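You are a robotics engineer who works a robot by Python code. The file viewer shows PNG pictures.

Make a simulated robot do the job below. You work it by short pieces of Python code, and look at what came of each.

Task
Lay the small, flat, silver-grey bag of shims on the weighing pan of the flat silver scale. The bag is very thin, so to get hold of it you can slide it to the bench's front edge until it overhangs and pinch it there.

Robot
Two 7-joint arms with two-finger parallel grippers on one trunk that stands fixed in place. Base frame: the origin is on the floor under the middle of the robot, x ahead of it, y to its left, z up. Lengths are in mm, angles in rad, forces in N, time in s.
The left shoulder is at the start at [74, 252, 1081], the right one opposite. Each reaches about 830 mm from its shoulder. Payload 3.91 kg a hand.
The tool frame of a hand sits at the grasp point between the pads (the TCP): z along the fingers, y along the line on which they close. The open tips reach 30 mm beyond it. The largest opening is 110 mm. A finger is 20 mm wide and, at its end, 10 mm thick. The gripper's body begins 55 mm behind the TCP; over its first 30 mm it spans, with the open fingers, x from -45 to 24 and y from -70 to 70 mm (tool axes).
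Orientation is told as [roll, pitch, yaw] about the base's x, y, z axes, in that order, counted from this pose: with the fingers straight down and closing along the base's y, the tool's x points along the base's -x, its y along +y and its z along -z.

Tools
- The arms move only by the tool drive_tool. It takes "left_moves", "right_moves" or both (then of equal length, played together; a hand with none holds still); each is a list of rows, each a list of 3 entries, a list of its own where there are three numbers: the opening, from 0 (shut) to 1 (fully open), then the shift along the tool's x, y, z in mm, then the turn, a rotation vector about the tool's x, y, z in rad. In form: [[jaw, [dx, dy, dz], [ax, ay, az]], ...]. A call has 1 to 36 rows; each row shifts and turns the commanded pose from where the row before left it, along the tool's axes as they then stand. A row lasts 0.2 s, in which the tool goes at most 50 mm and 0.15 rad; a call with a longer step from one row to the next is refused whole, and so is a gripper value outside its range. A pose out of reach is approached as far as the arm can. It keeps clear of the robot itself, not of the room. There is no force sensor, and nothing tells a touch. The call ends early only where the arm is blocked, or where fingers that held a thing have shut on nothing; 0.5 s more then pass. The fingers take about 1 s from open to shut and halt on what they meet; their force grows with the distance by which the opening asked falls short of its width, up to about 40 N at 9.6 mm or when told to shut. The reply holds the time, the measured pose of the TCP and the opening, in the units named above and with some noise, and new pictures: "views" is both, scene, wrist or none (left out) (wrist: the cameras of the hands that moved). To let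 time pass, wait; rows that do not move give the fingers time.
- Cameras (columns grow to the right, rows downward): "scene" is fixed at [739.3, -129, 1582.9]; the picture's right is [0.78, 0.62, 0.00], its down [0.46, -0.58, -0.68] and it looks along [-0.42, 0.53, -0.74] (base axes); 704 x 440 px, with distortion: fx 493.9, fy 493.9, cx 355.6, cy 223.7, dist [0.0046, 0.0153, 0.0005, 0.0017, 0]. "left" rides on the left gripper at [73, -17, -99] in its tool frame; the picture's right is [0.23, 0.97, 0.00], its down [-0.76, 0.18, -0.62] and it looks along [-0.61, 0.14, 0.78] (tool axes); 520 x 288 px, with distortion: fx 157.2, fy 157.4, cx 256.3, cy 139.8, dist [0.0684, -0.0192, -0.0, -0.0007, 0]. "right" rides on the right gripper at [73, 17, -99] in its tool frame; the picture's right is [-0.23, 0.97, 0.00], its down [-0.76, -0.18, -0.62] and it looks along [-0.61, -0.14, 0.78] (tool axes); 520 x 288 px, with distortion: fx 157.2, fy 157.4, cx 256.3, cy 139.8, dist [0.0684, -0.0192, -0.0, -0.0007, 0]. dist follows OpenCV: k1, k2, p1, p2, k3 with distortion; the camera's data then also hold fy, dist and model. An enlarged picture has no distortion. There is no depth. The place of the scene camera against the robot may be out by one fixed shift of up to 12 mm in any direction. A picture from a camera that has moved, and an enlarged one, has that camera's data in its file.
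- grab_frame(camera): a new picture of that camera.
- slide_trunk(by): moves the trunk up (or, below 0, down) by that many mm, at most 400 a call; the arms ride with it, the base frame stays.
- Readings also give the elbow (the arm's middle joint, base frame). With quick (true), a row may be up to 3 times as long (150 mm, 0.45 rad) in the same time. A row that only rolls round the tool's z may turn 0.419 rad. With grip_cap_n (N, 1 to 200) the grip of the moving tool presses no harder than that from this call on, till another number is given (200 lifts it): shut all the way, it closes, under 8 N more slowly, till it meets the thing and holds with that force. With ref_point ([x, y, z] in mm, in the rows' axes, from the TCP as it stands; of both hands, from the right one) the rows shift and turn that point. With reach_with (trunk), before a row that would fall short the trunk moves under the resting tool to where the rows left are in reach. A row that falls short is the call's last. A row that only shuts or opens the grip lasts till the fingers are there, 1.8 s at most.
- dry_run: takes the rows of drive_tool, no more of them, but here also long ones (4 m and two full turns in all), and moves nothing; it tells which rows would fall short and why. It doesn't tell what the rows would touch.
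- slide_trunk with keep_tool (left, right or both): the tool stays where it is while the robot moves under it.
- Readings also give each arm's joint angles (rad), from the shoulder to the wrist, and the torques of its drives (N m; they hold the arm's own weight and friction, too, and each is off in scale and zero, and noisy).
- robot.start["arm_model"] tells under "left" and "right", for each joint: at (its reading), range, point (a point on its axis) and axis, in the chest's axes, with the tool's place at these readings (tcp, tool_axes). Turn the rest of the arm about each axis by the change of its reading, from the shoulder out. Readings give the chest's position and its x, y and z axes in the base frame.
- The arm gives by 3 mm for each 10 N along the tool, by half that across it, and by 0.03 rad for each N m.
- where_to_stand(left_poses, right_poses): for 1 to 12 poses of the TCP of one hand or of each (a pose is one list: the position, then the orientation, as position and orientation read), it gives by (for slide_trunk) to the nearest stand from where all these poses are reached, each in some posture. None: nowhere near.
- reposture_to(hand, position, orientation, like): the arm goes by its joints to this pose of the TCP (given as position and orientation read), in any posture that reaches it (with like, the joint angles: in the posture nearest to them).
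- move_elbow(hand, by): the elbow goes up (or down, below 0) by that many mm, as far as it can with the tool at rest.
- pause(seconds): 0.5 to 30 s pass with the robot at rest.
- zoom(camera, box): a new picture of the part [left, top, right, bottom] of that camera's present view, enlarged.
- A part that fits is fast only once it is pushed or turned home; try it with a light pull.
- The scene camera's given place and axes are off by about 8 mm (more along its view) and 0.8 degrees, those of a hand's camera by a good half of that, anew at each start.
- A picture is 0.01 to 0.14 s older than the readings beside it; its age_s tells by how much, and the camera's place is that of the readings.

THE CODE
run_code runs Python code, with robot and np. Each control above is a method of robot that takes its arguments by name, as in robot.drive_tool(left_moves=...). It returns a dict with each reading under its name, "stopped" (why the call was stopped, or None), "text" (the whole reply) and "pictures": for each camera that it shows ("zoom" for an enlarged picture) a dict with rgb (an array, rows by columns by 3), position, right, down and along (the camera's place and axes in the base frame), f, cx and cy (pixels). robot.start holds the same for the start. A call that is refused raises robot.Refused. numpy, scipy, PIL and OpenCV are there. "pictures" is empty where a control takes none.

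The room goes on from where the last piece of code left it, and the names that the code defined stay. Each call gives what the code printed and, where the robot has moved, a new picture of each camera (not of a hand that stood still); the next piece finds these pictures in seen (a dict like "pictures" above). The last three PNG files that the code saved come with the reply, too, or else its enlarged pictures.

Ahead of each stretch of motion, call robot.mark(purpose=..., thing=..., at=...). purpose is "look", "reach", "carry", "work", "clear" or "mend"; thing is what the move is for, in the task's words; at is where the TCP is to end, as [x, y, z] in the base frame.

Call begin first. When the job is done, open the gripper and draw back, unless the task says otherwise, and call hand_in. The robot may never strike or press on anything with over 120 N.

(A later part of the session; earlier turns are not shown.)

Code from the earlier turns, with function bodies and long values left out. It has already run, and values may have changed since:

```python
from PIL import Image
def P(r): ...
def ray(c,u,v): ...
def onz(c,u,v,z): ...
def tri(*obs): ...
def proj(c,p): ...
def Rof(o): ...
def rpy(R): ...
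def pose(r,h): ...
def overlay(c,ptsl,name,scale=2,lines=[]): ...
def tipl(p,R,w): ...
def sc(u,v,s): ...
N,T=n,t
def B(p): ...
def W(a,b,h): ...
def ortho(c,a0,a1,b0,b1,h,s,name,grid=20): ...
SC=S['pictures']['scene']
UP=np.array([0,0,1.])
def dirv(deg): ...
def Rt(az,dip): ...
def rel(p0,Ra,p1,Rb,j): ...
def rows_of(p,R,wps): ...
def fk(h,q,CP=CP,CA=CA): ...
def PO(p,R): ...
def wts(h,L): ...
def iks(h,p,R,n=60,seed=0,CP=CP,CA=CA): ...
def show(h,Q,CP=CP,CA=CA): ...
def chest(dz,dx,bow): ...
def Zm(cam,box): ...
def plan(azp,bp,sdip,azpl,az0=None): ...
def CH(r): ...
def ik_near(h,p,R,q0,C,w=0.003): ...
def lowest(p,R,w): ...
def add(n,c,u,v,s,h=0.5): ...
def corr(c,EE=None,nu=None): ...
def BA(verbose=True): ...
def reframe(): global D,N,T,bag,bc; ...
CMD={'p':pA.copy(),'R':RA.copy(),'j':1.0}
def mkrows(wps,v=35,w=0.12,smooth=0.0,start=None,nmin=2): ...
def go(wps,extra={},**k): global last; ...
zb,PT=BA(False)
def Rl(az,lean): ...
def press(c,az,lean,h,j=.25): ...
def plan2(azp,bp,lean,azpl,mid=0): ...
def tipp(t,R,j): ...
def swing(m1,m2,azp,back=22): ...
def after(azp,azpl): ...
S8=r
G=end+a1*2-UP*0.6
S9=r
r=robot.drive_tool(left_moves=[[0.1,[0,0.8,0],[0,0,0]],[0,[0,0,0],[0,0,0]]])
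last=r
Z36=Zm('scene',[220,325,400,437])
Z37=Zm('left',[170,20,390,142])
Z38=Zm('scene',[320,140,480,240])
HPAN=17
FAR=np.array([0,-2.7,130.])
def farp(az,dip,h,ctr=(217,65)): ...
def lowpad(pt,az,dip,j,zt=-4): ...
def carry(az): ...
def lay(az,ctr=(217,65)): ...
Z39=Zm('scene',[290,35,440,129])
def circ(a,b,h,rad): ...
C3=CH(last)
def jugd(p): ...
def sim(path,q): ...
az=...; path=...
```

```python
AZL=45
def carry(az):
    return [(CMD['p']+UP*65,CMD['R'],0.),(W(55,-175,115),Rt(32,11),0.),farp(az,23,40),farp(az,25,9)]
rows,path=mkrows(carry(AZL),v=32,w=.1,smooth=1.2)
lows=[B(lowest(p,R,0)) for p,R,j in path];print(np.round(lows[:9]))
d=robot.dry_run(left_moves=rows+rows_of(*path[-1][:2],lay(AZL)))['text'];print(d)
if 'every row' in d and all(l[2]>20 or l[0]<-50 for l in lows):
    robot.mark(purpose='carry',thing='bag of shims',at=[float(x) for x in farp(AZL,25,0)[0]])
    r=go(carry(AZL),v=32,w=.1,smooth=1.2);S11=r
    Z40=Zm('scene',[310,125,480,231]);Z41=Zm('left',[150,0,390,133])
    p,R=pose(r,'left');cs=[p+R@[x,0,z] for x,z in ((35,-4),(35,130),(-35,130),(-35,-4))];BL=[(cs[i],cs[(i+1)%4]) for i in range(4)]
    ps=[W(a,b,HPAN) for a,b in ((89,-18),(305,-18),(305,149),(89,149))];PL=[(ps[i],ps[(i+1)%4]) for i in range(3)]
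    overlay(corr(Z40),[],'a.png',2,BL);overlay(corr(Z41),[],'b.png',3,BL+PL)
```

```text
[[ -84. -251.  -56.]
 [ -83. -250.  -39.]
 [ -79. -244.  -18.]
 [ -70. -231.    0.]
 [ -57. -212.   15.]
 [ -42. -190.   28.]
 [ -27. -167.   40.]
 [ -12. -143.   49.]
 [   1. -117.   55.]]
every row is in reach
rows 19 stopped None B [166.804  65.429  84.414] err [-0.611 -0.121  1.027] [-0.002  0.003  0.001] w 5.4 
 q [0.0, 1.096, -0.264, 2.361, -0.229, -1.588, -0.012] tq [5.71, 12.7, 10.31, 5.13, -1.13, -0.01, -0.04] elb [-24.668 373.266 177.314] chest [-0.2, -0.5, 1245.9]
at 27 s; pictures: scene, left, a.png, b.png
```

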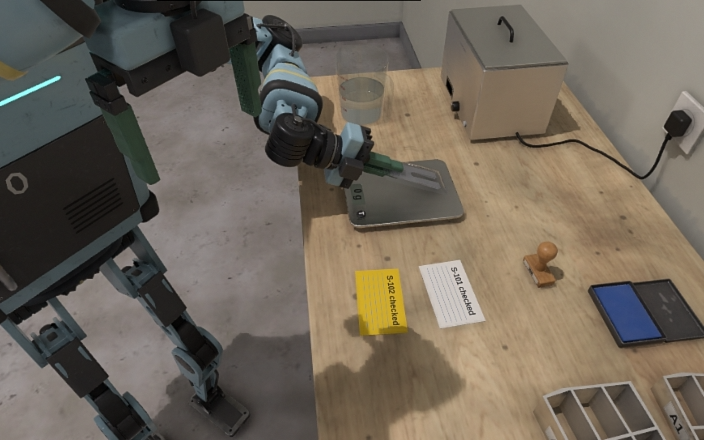

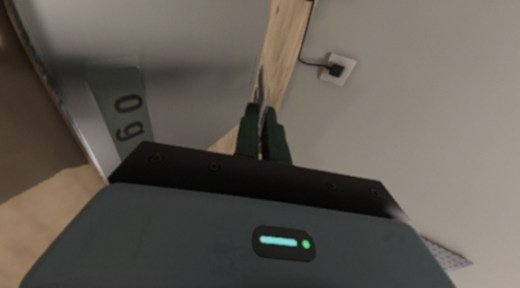

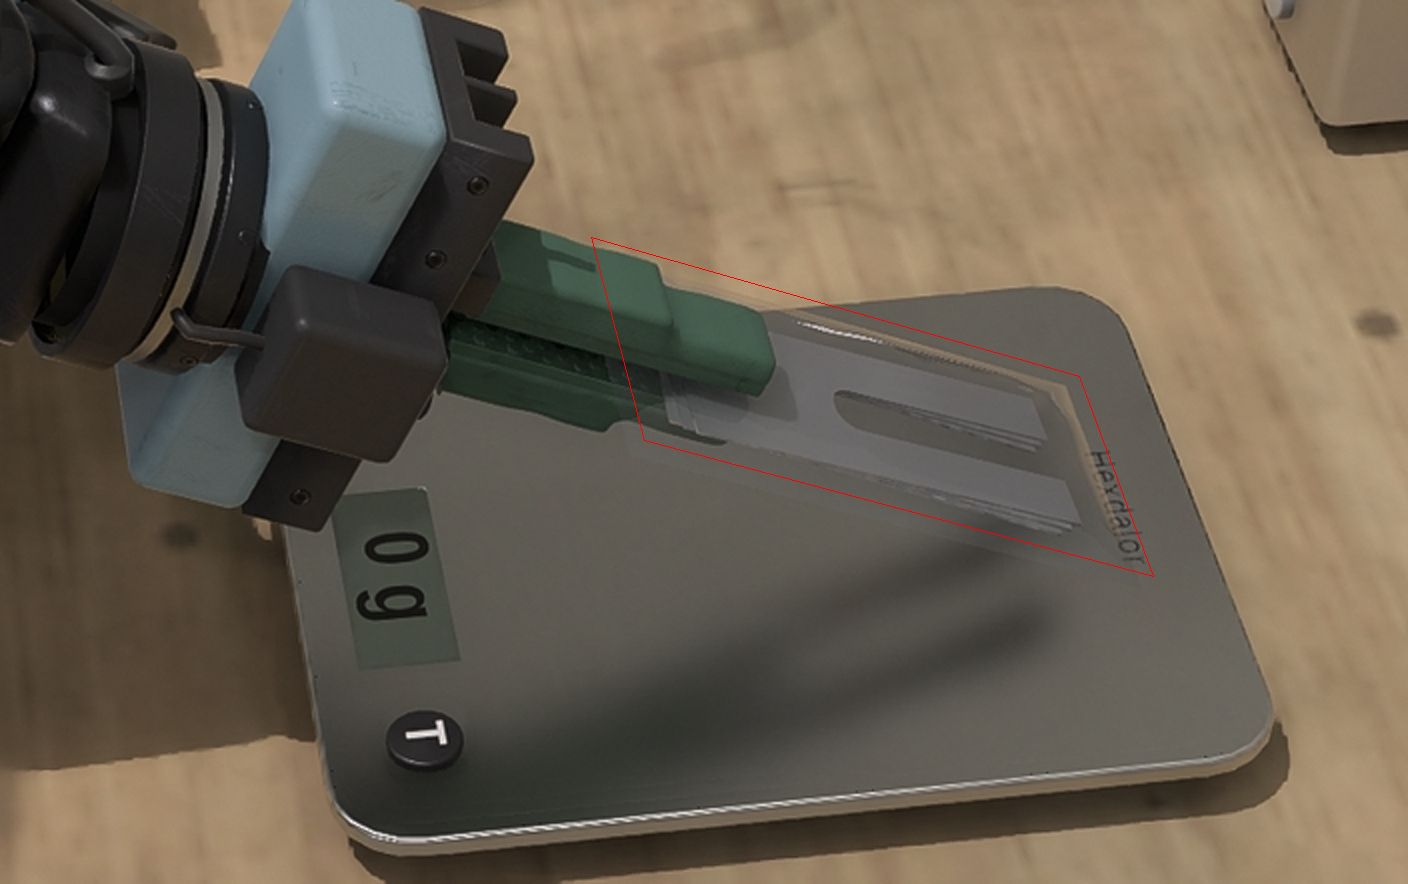

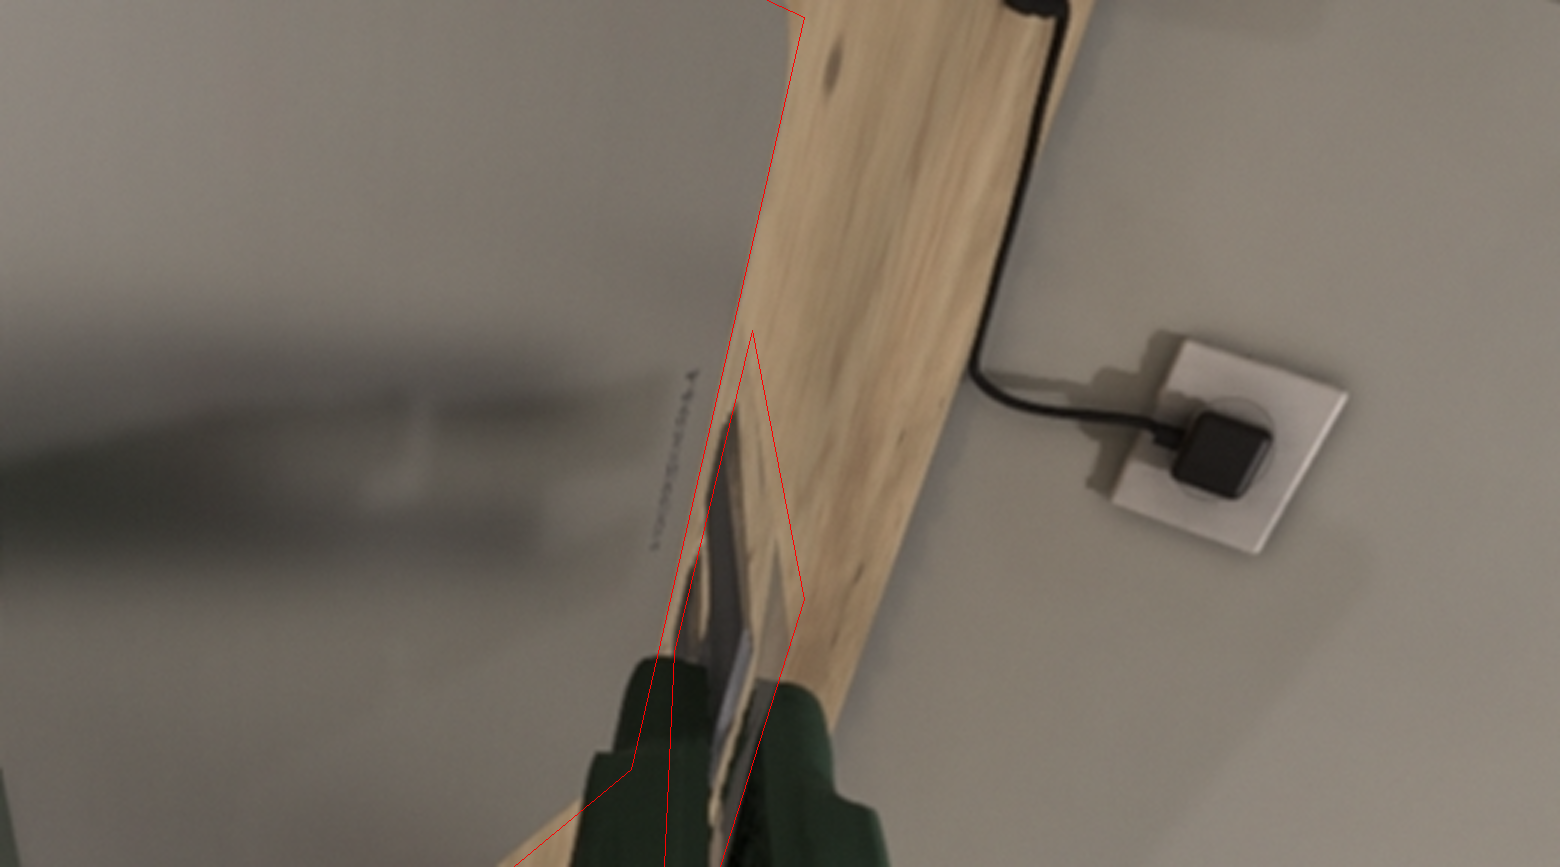

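```python
d=dirv(AZL);f=W(217,65,HPAN)+d*67
t0_=farp(AZL,25,0.5);near=t0_[0]+t0_[1]@[0,-2.7,-4]
w2=[lowpad(near,AZL,25,.16),lowpad(f-d*126+UP*46,AZL,31,.25),lowpad(f-d*129.3+UP*36,AZL,43,.35)]
robot.mark(purpose='carry',thing='bag of shims',at=[float(x) for x in w2[-1][0]])
rowsA,pathA=mkrows([t0_],v=5,nmin=3)
rowO=rel(*t0_[:2],*w2[0])
rowsB,pathB=mkrows(w2[1:],v=8,w=.06,start=dict(zip('pRj',w2[0])))
rows=rowsA+[rowO,[.2,[0,0,0],[0,0,0]]]+[[max(.2,a[0]),a[1],a[2]] for a in rowsB]
dr=robot.dry_run(left_moves=rows)['text'];print(dr,len(rows))
if 'every row' in dr:
    r=robot.drive_tool(left_moves=rows);last=r;S12=r;CMD['p'],CMD['R'],CMD['j']=pathB[-1]
    p,R=pose(r,'left');print(r['stopped'],B(p),p-CMD['p'],r['left_grip_width'],r['left_joint angles'],B(np.array(r['left_elbow'])))
    Z42=Zm('scene',[310,125,480,231]);Z43=Zm('left',[70,0,390,177])
    overlay(Z42,[],'a.png',2);overlay(Z43,[],'b.png',2)
```

```text
every row is in reach 14
None [171.046  64.856  63.714] [ 0.362  0.052 -0.637] 37.8 [0.045, 1.114, -0.148, 2.311, 0.209, -1.574, -0.105] [-13.01  367.66  186.114]
at 31 s; pictures: scene, left, a.png, b.png
```

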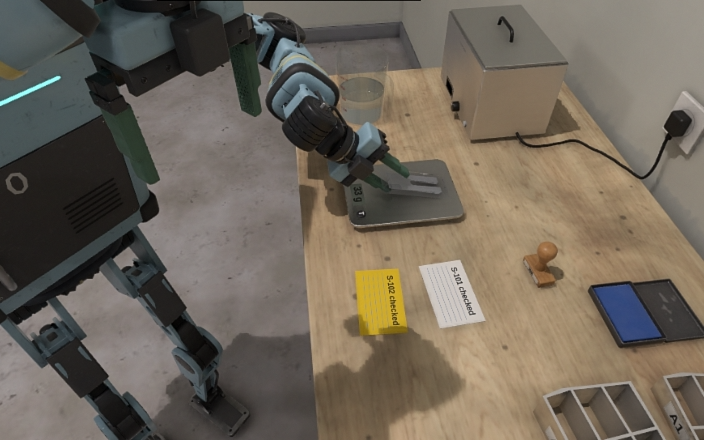

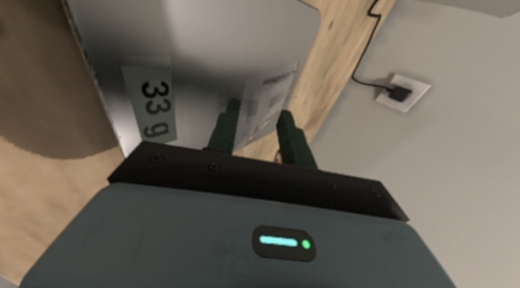

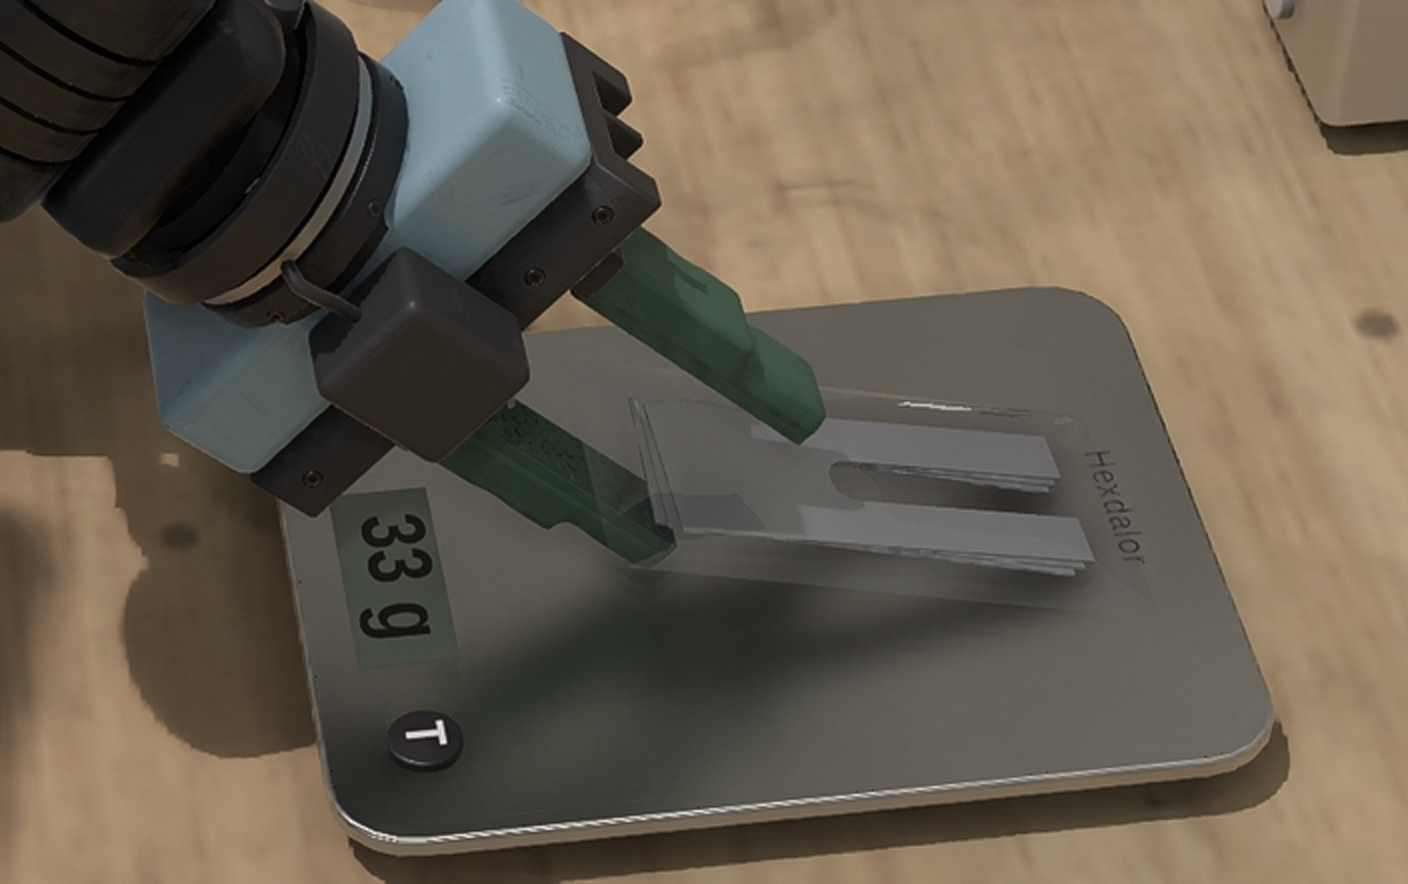

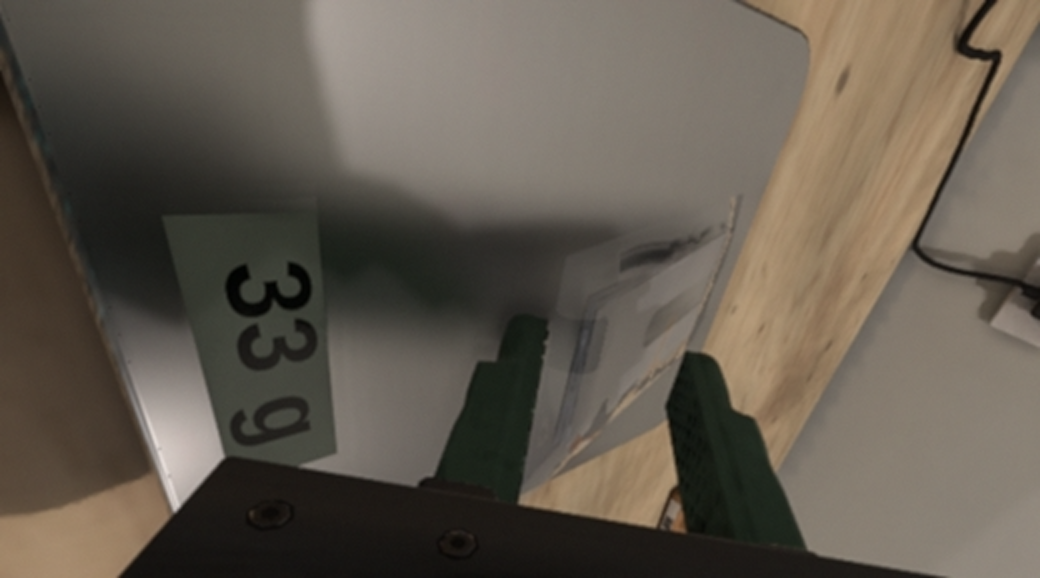

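```python
tipi=CMD['p']+CMD['R']@[0,-.35*55,30];print(B(tipi))
w3=lowpad(tipi-d*42,AZL,49,.35,zt=30);print(B(lowest(*w3[:2],38.5)))
robot.mark(purpose='clear',thing='bag of shims',at=[float(x) for x in w3[0]])
r=go([w3],v=9,w=.05);S13=r
Z44=Zm('scene',[310,125,480,231]);Z45=Zm('left',[70,0,390,177])
overlay(Z44,[],'a.png',2);overlay(Z45,[],'b.png',2)
```

```text
[179.566  65.062  29.812]
[130.003  55.143  23.251]
rows 7 stopped None B [132.296  64.496  64.814] err [ 0.373 -0.537 -0.268] [-0.     0.002 -0.001] w 37.8 
 q [0.024, 1.119, -0.136, 2.403, 0.312, -1.663, -0.075] tq [5.77, 11.54, 9.85, 3.86, -0.71, 0.02, -0.03] elb [-19.368 371.206 189.814] chest [-0.9, -0.6, 1246.6]
at 32 s; pictures: scene, left, a.png, b.png
```

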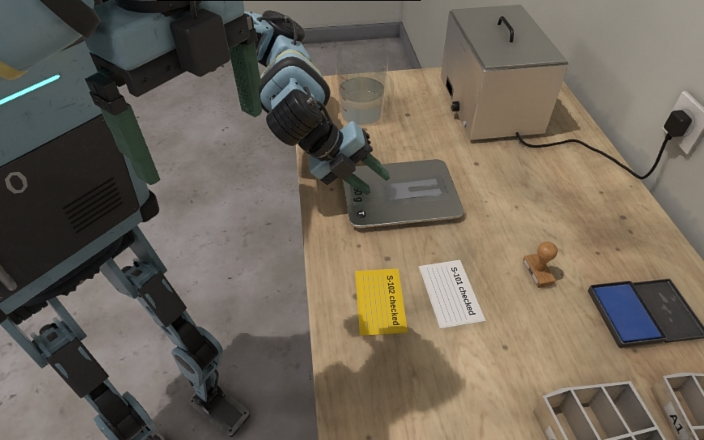

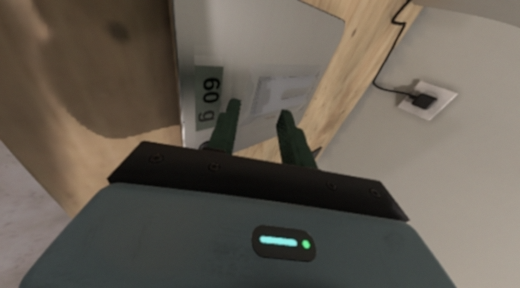

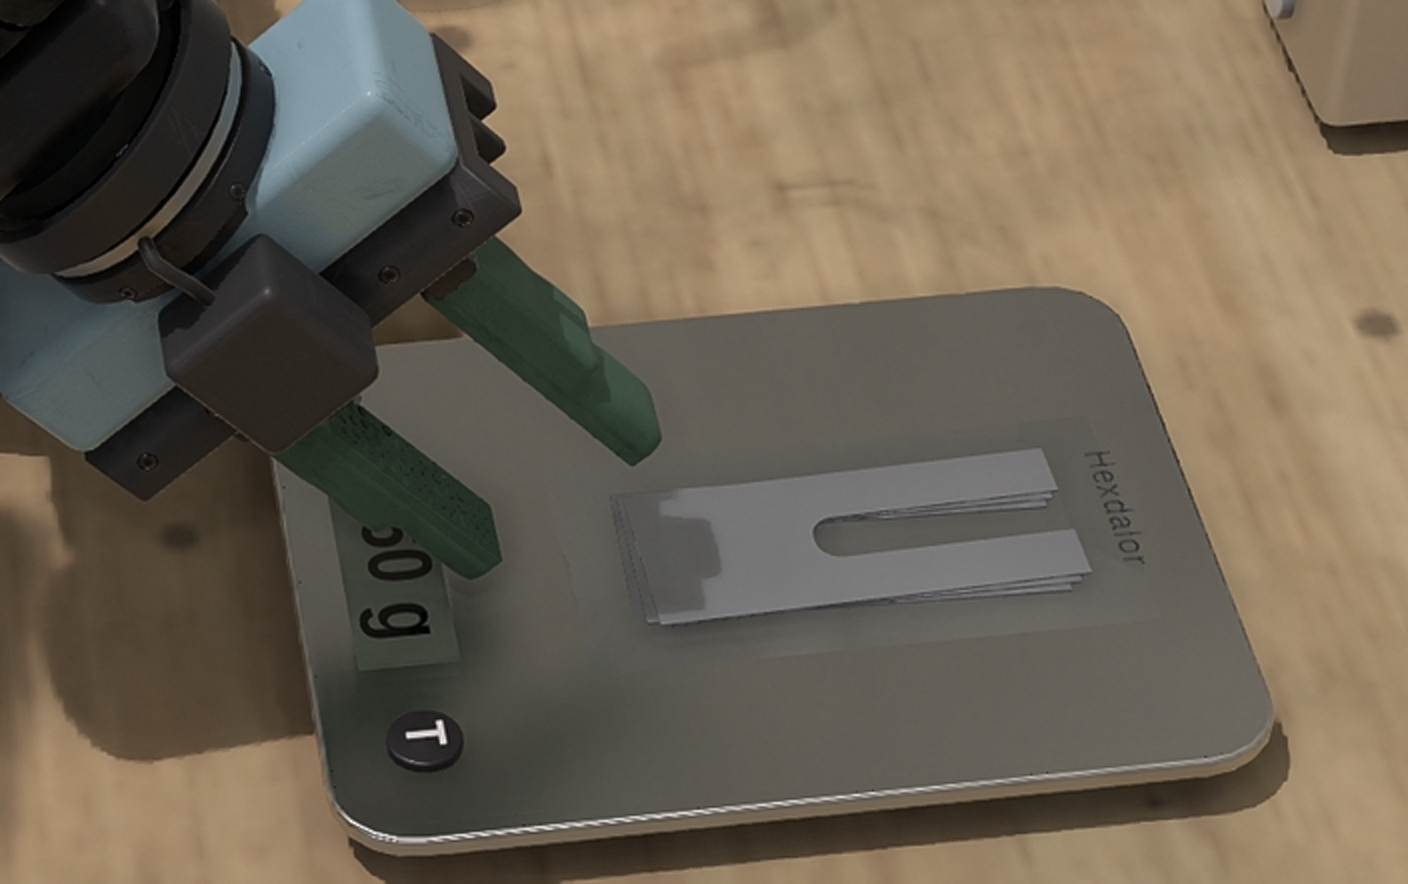

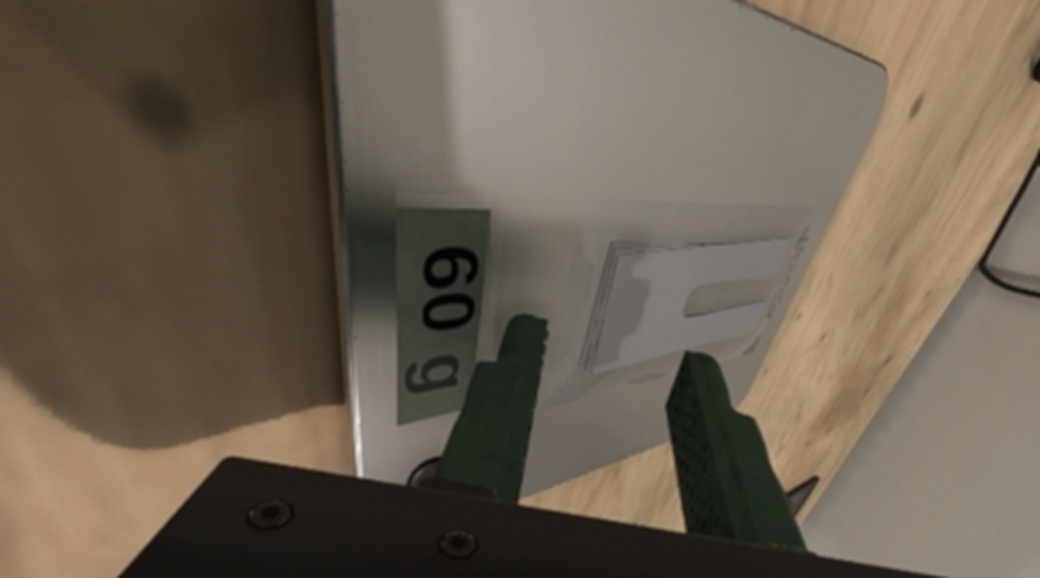

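```python
for tgt,az,dip in (((90,20,200),35,68),((100,10,195),35,70),((110,0,190),30,70)):
    wps=[(CMD['p']+UP*40,Rt(AZL,52),.35),(W(*tgt),Rt(az,dip),1.)]
    rows,path=mkrows(wps,v=28,w=.1,smooth=.8)
    dr=robot.dry_run(left_moves=rows)['text'];print(dr,[round(B(lowest(p,R,j*110))[2]) for p,R,j in path])
    if 'every row' in dr: break
robot.mark(purpose='clear',thing='bag of shims',at=[float(x) for x in wps[-1][0]])
r=go(wps,v=28,w=.1,smooth=.8)
Z46=Zm('scene',[320,140,480,240]);ortho(Z46,20,330,-30,250,18,3,'a.png')
F=P(robot.grab_frame(camera='scene'));Image.fromarray(np.vstack([SC['rgb'],F['rgb']])).save('b.png')
```

```text
every row is in reach [32, 49, 69, 89, 108, 127, 140, 148]
rows 8 stopped None B [ 88.806  19.595 199.814] err [-0.557 -1.132 -0.186] [ 0.004  0.001 -0.002] w 109.7 
 q [0.834, 1.213, -0.363, 2.419, 1.176, -1.974, -0.106] tq [9.02, 10.12, 10.2, -0.68, -0.54, 0.07, 0.0] elb [ 59.231 309.346 252.514] chest [-0.4, -0.7, 1246.1]
at 34 s; pictures: scene, left, a.png, b.png
```

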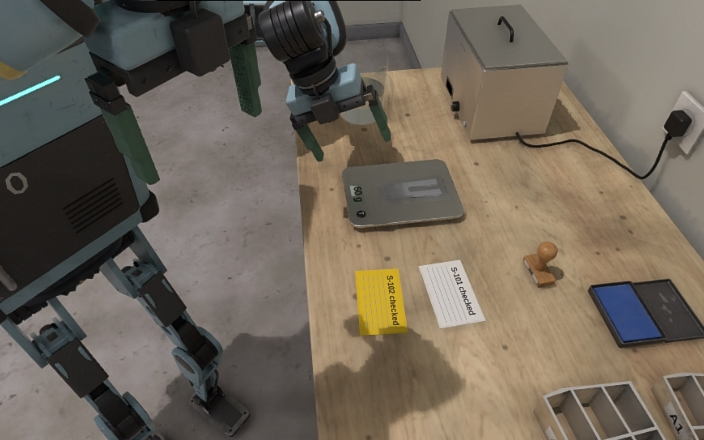

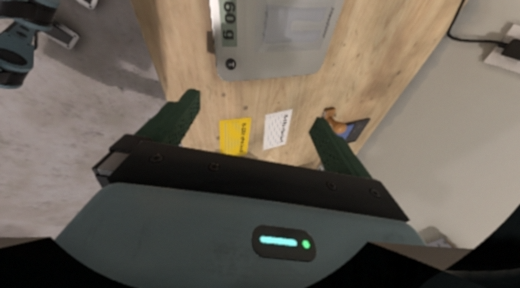

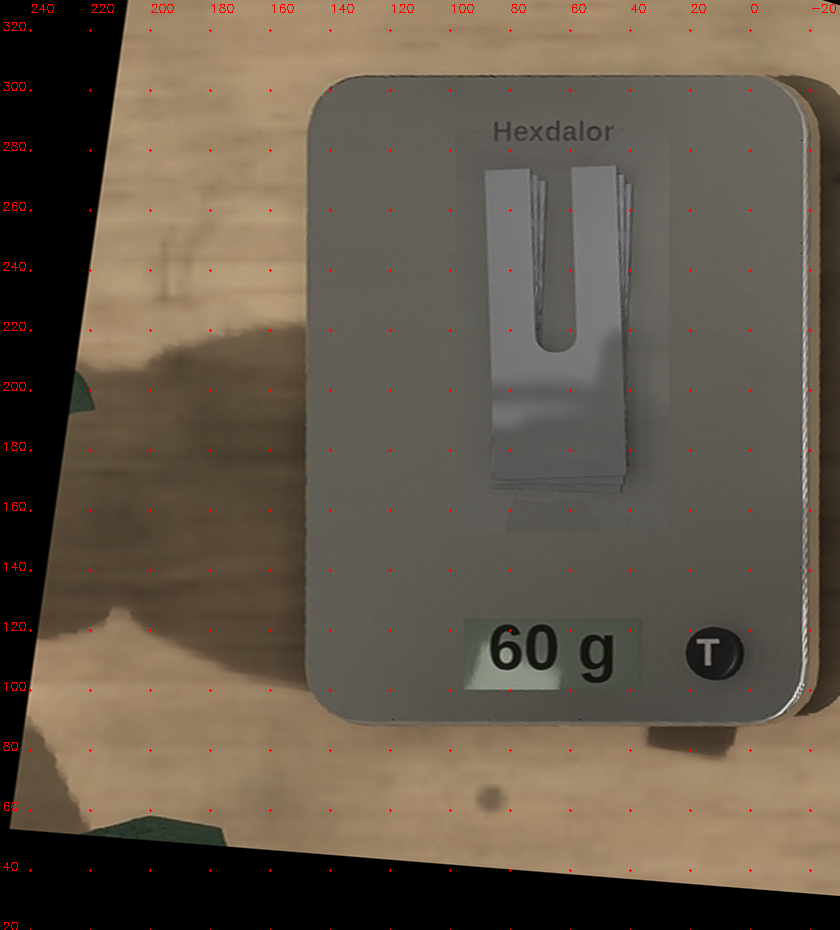

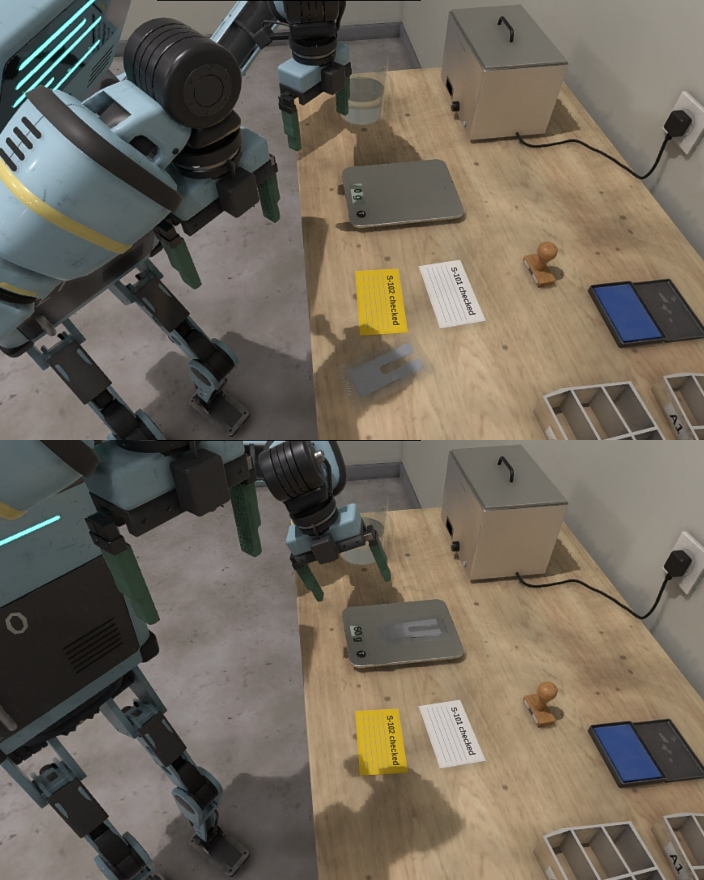

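Request:
hand_in()

```text
Handed in.
```

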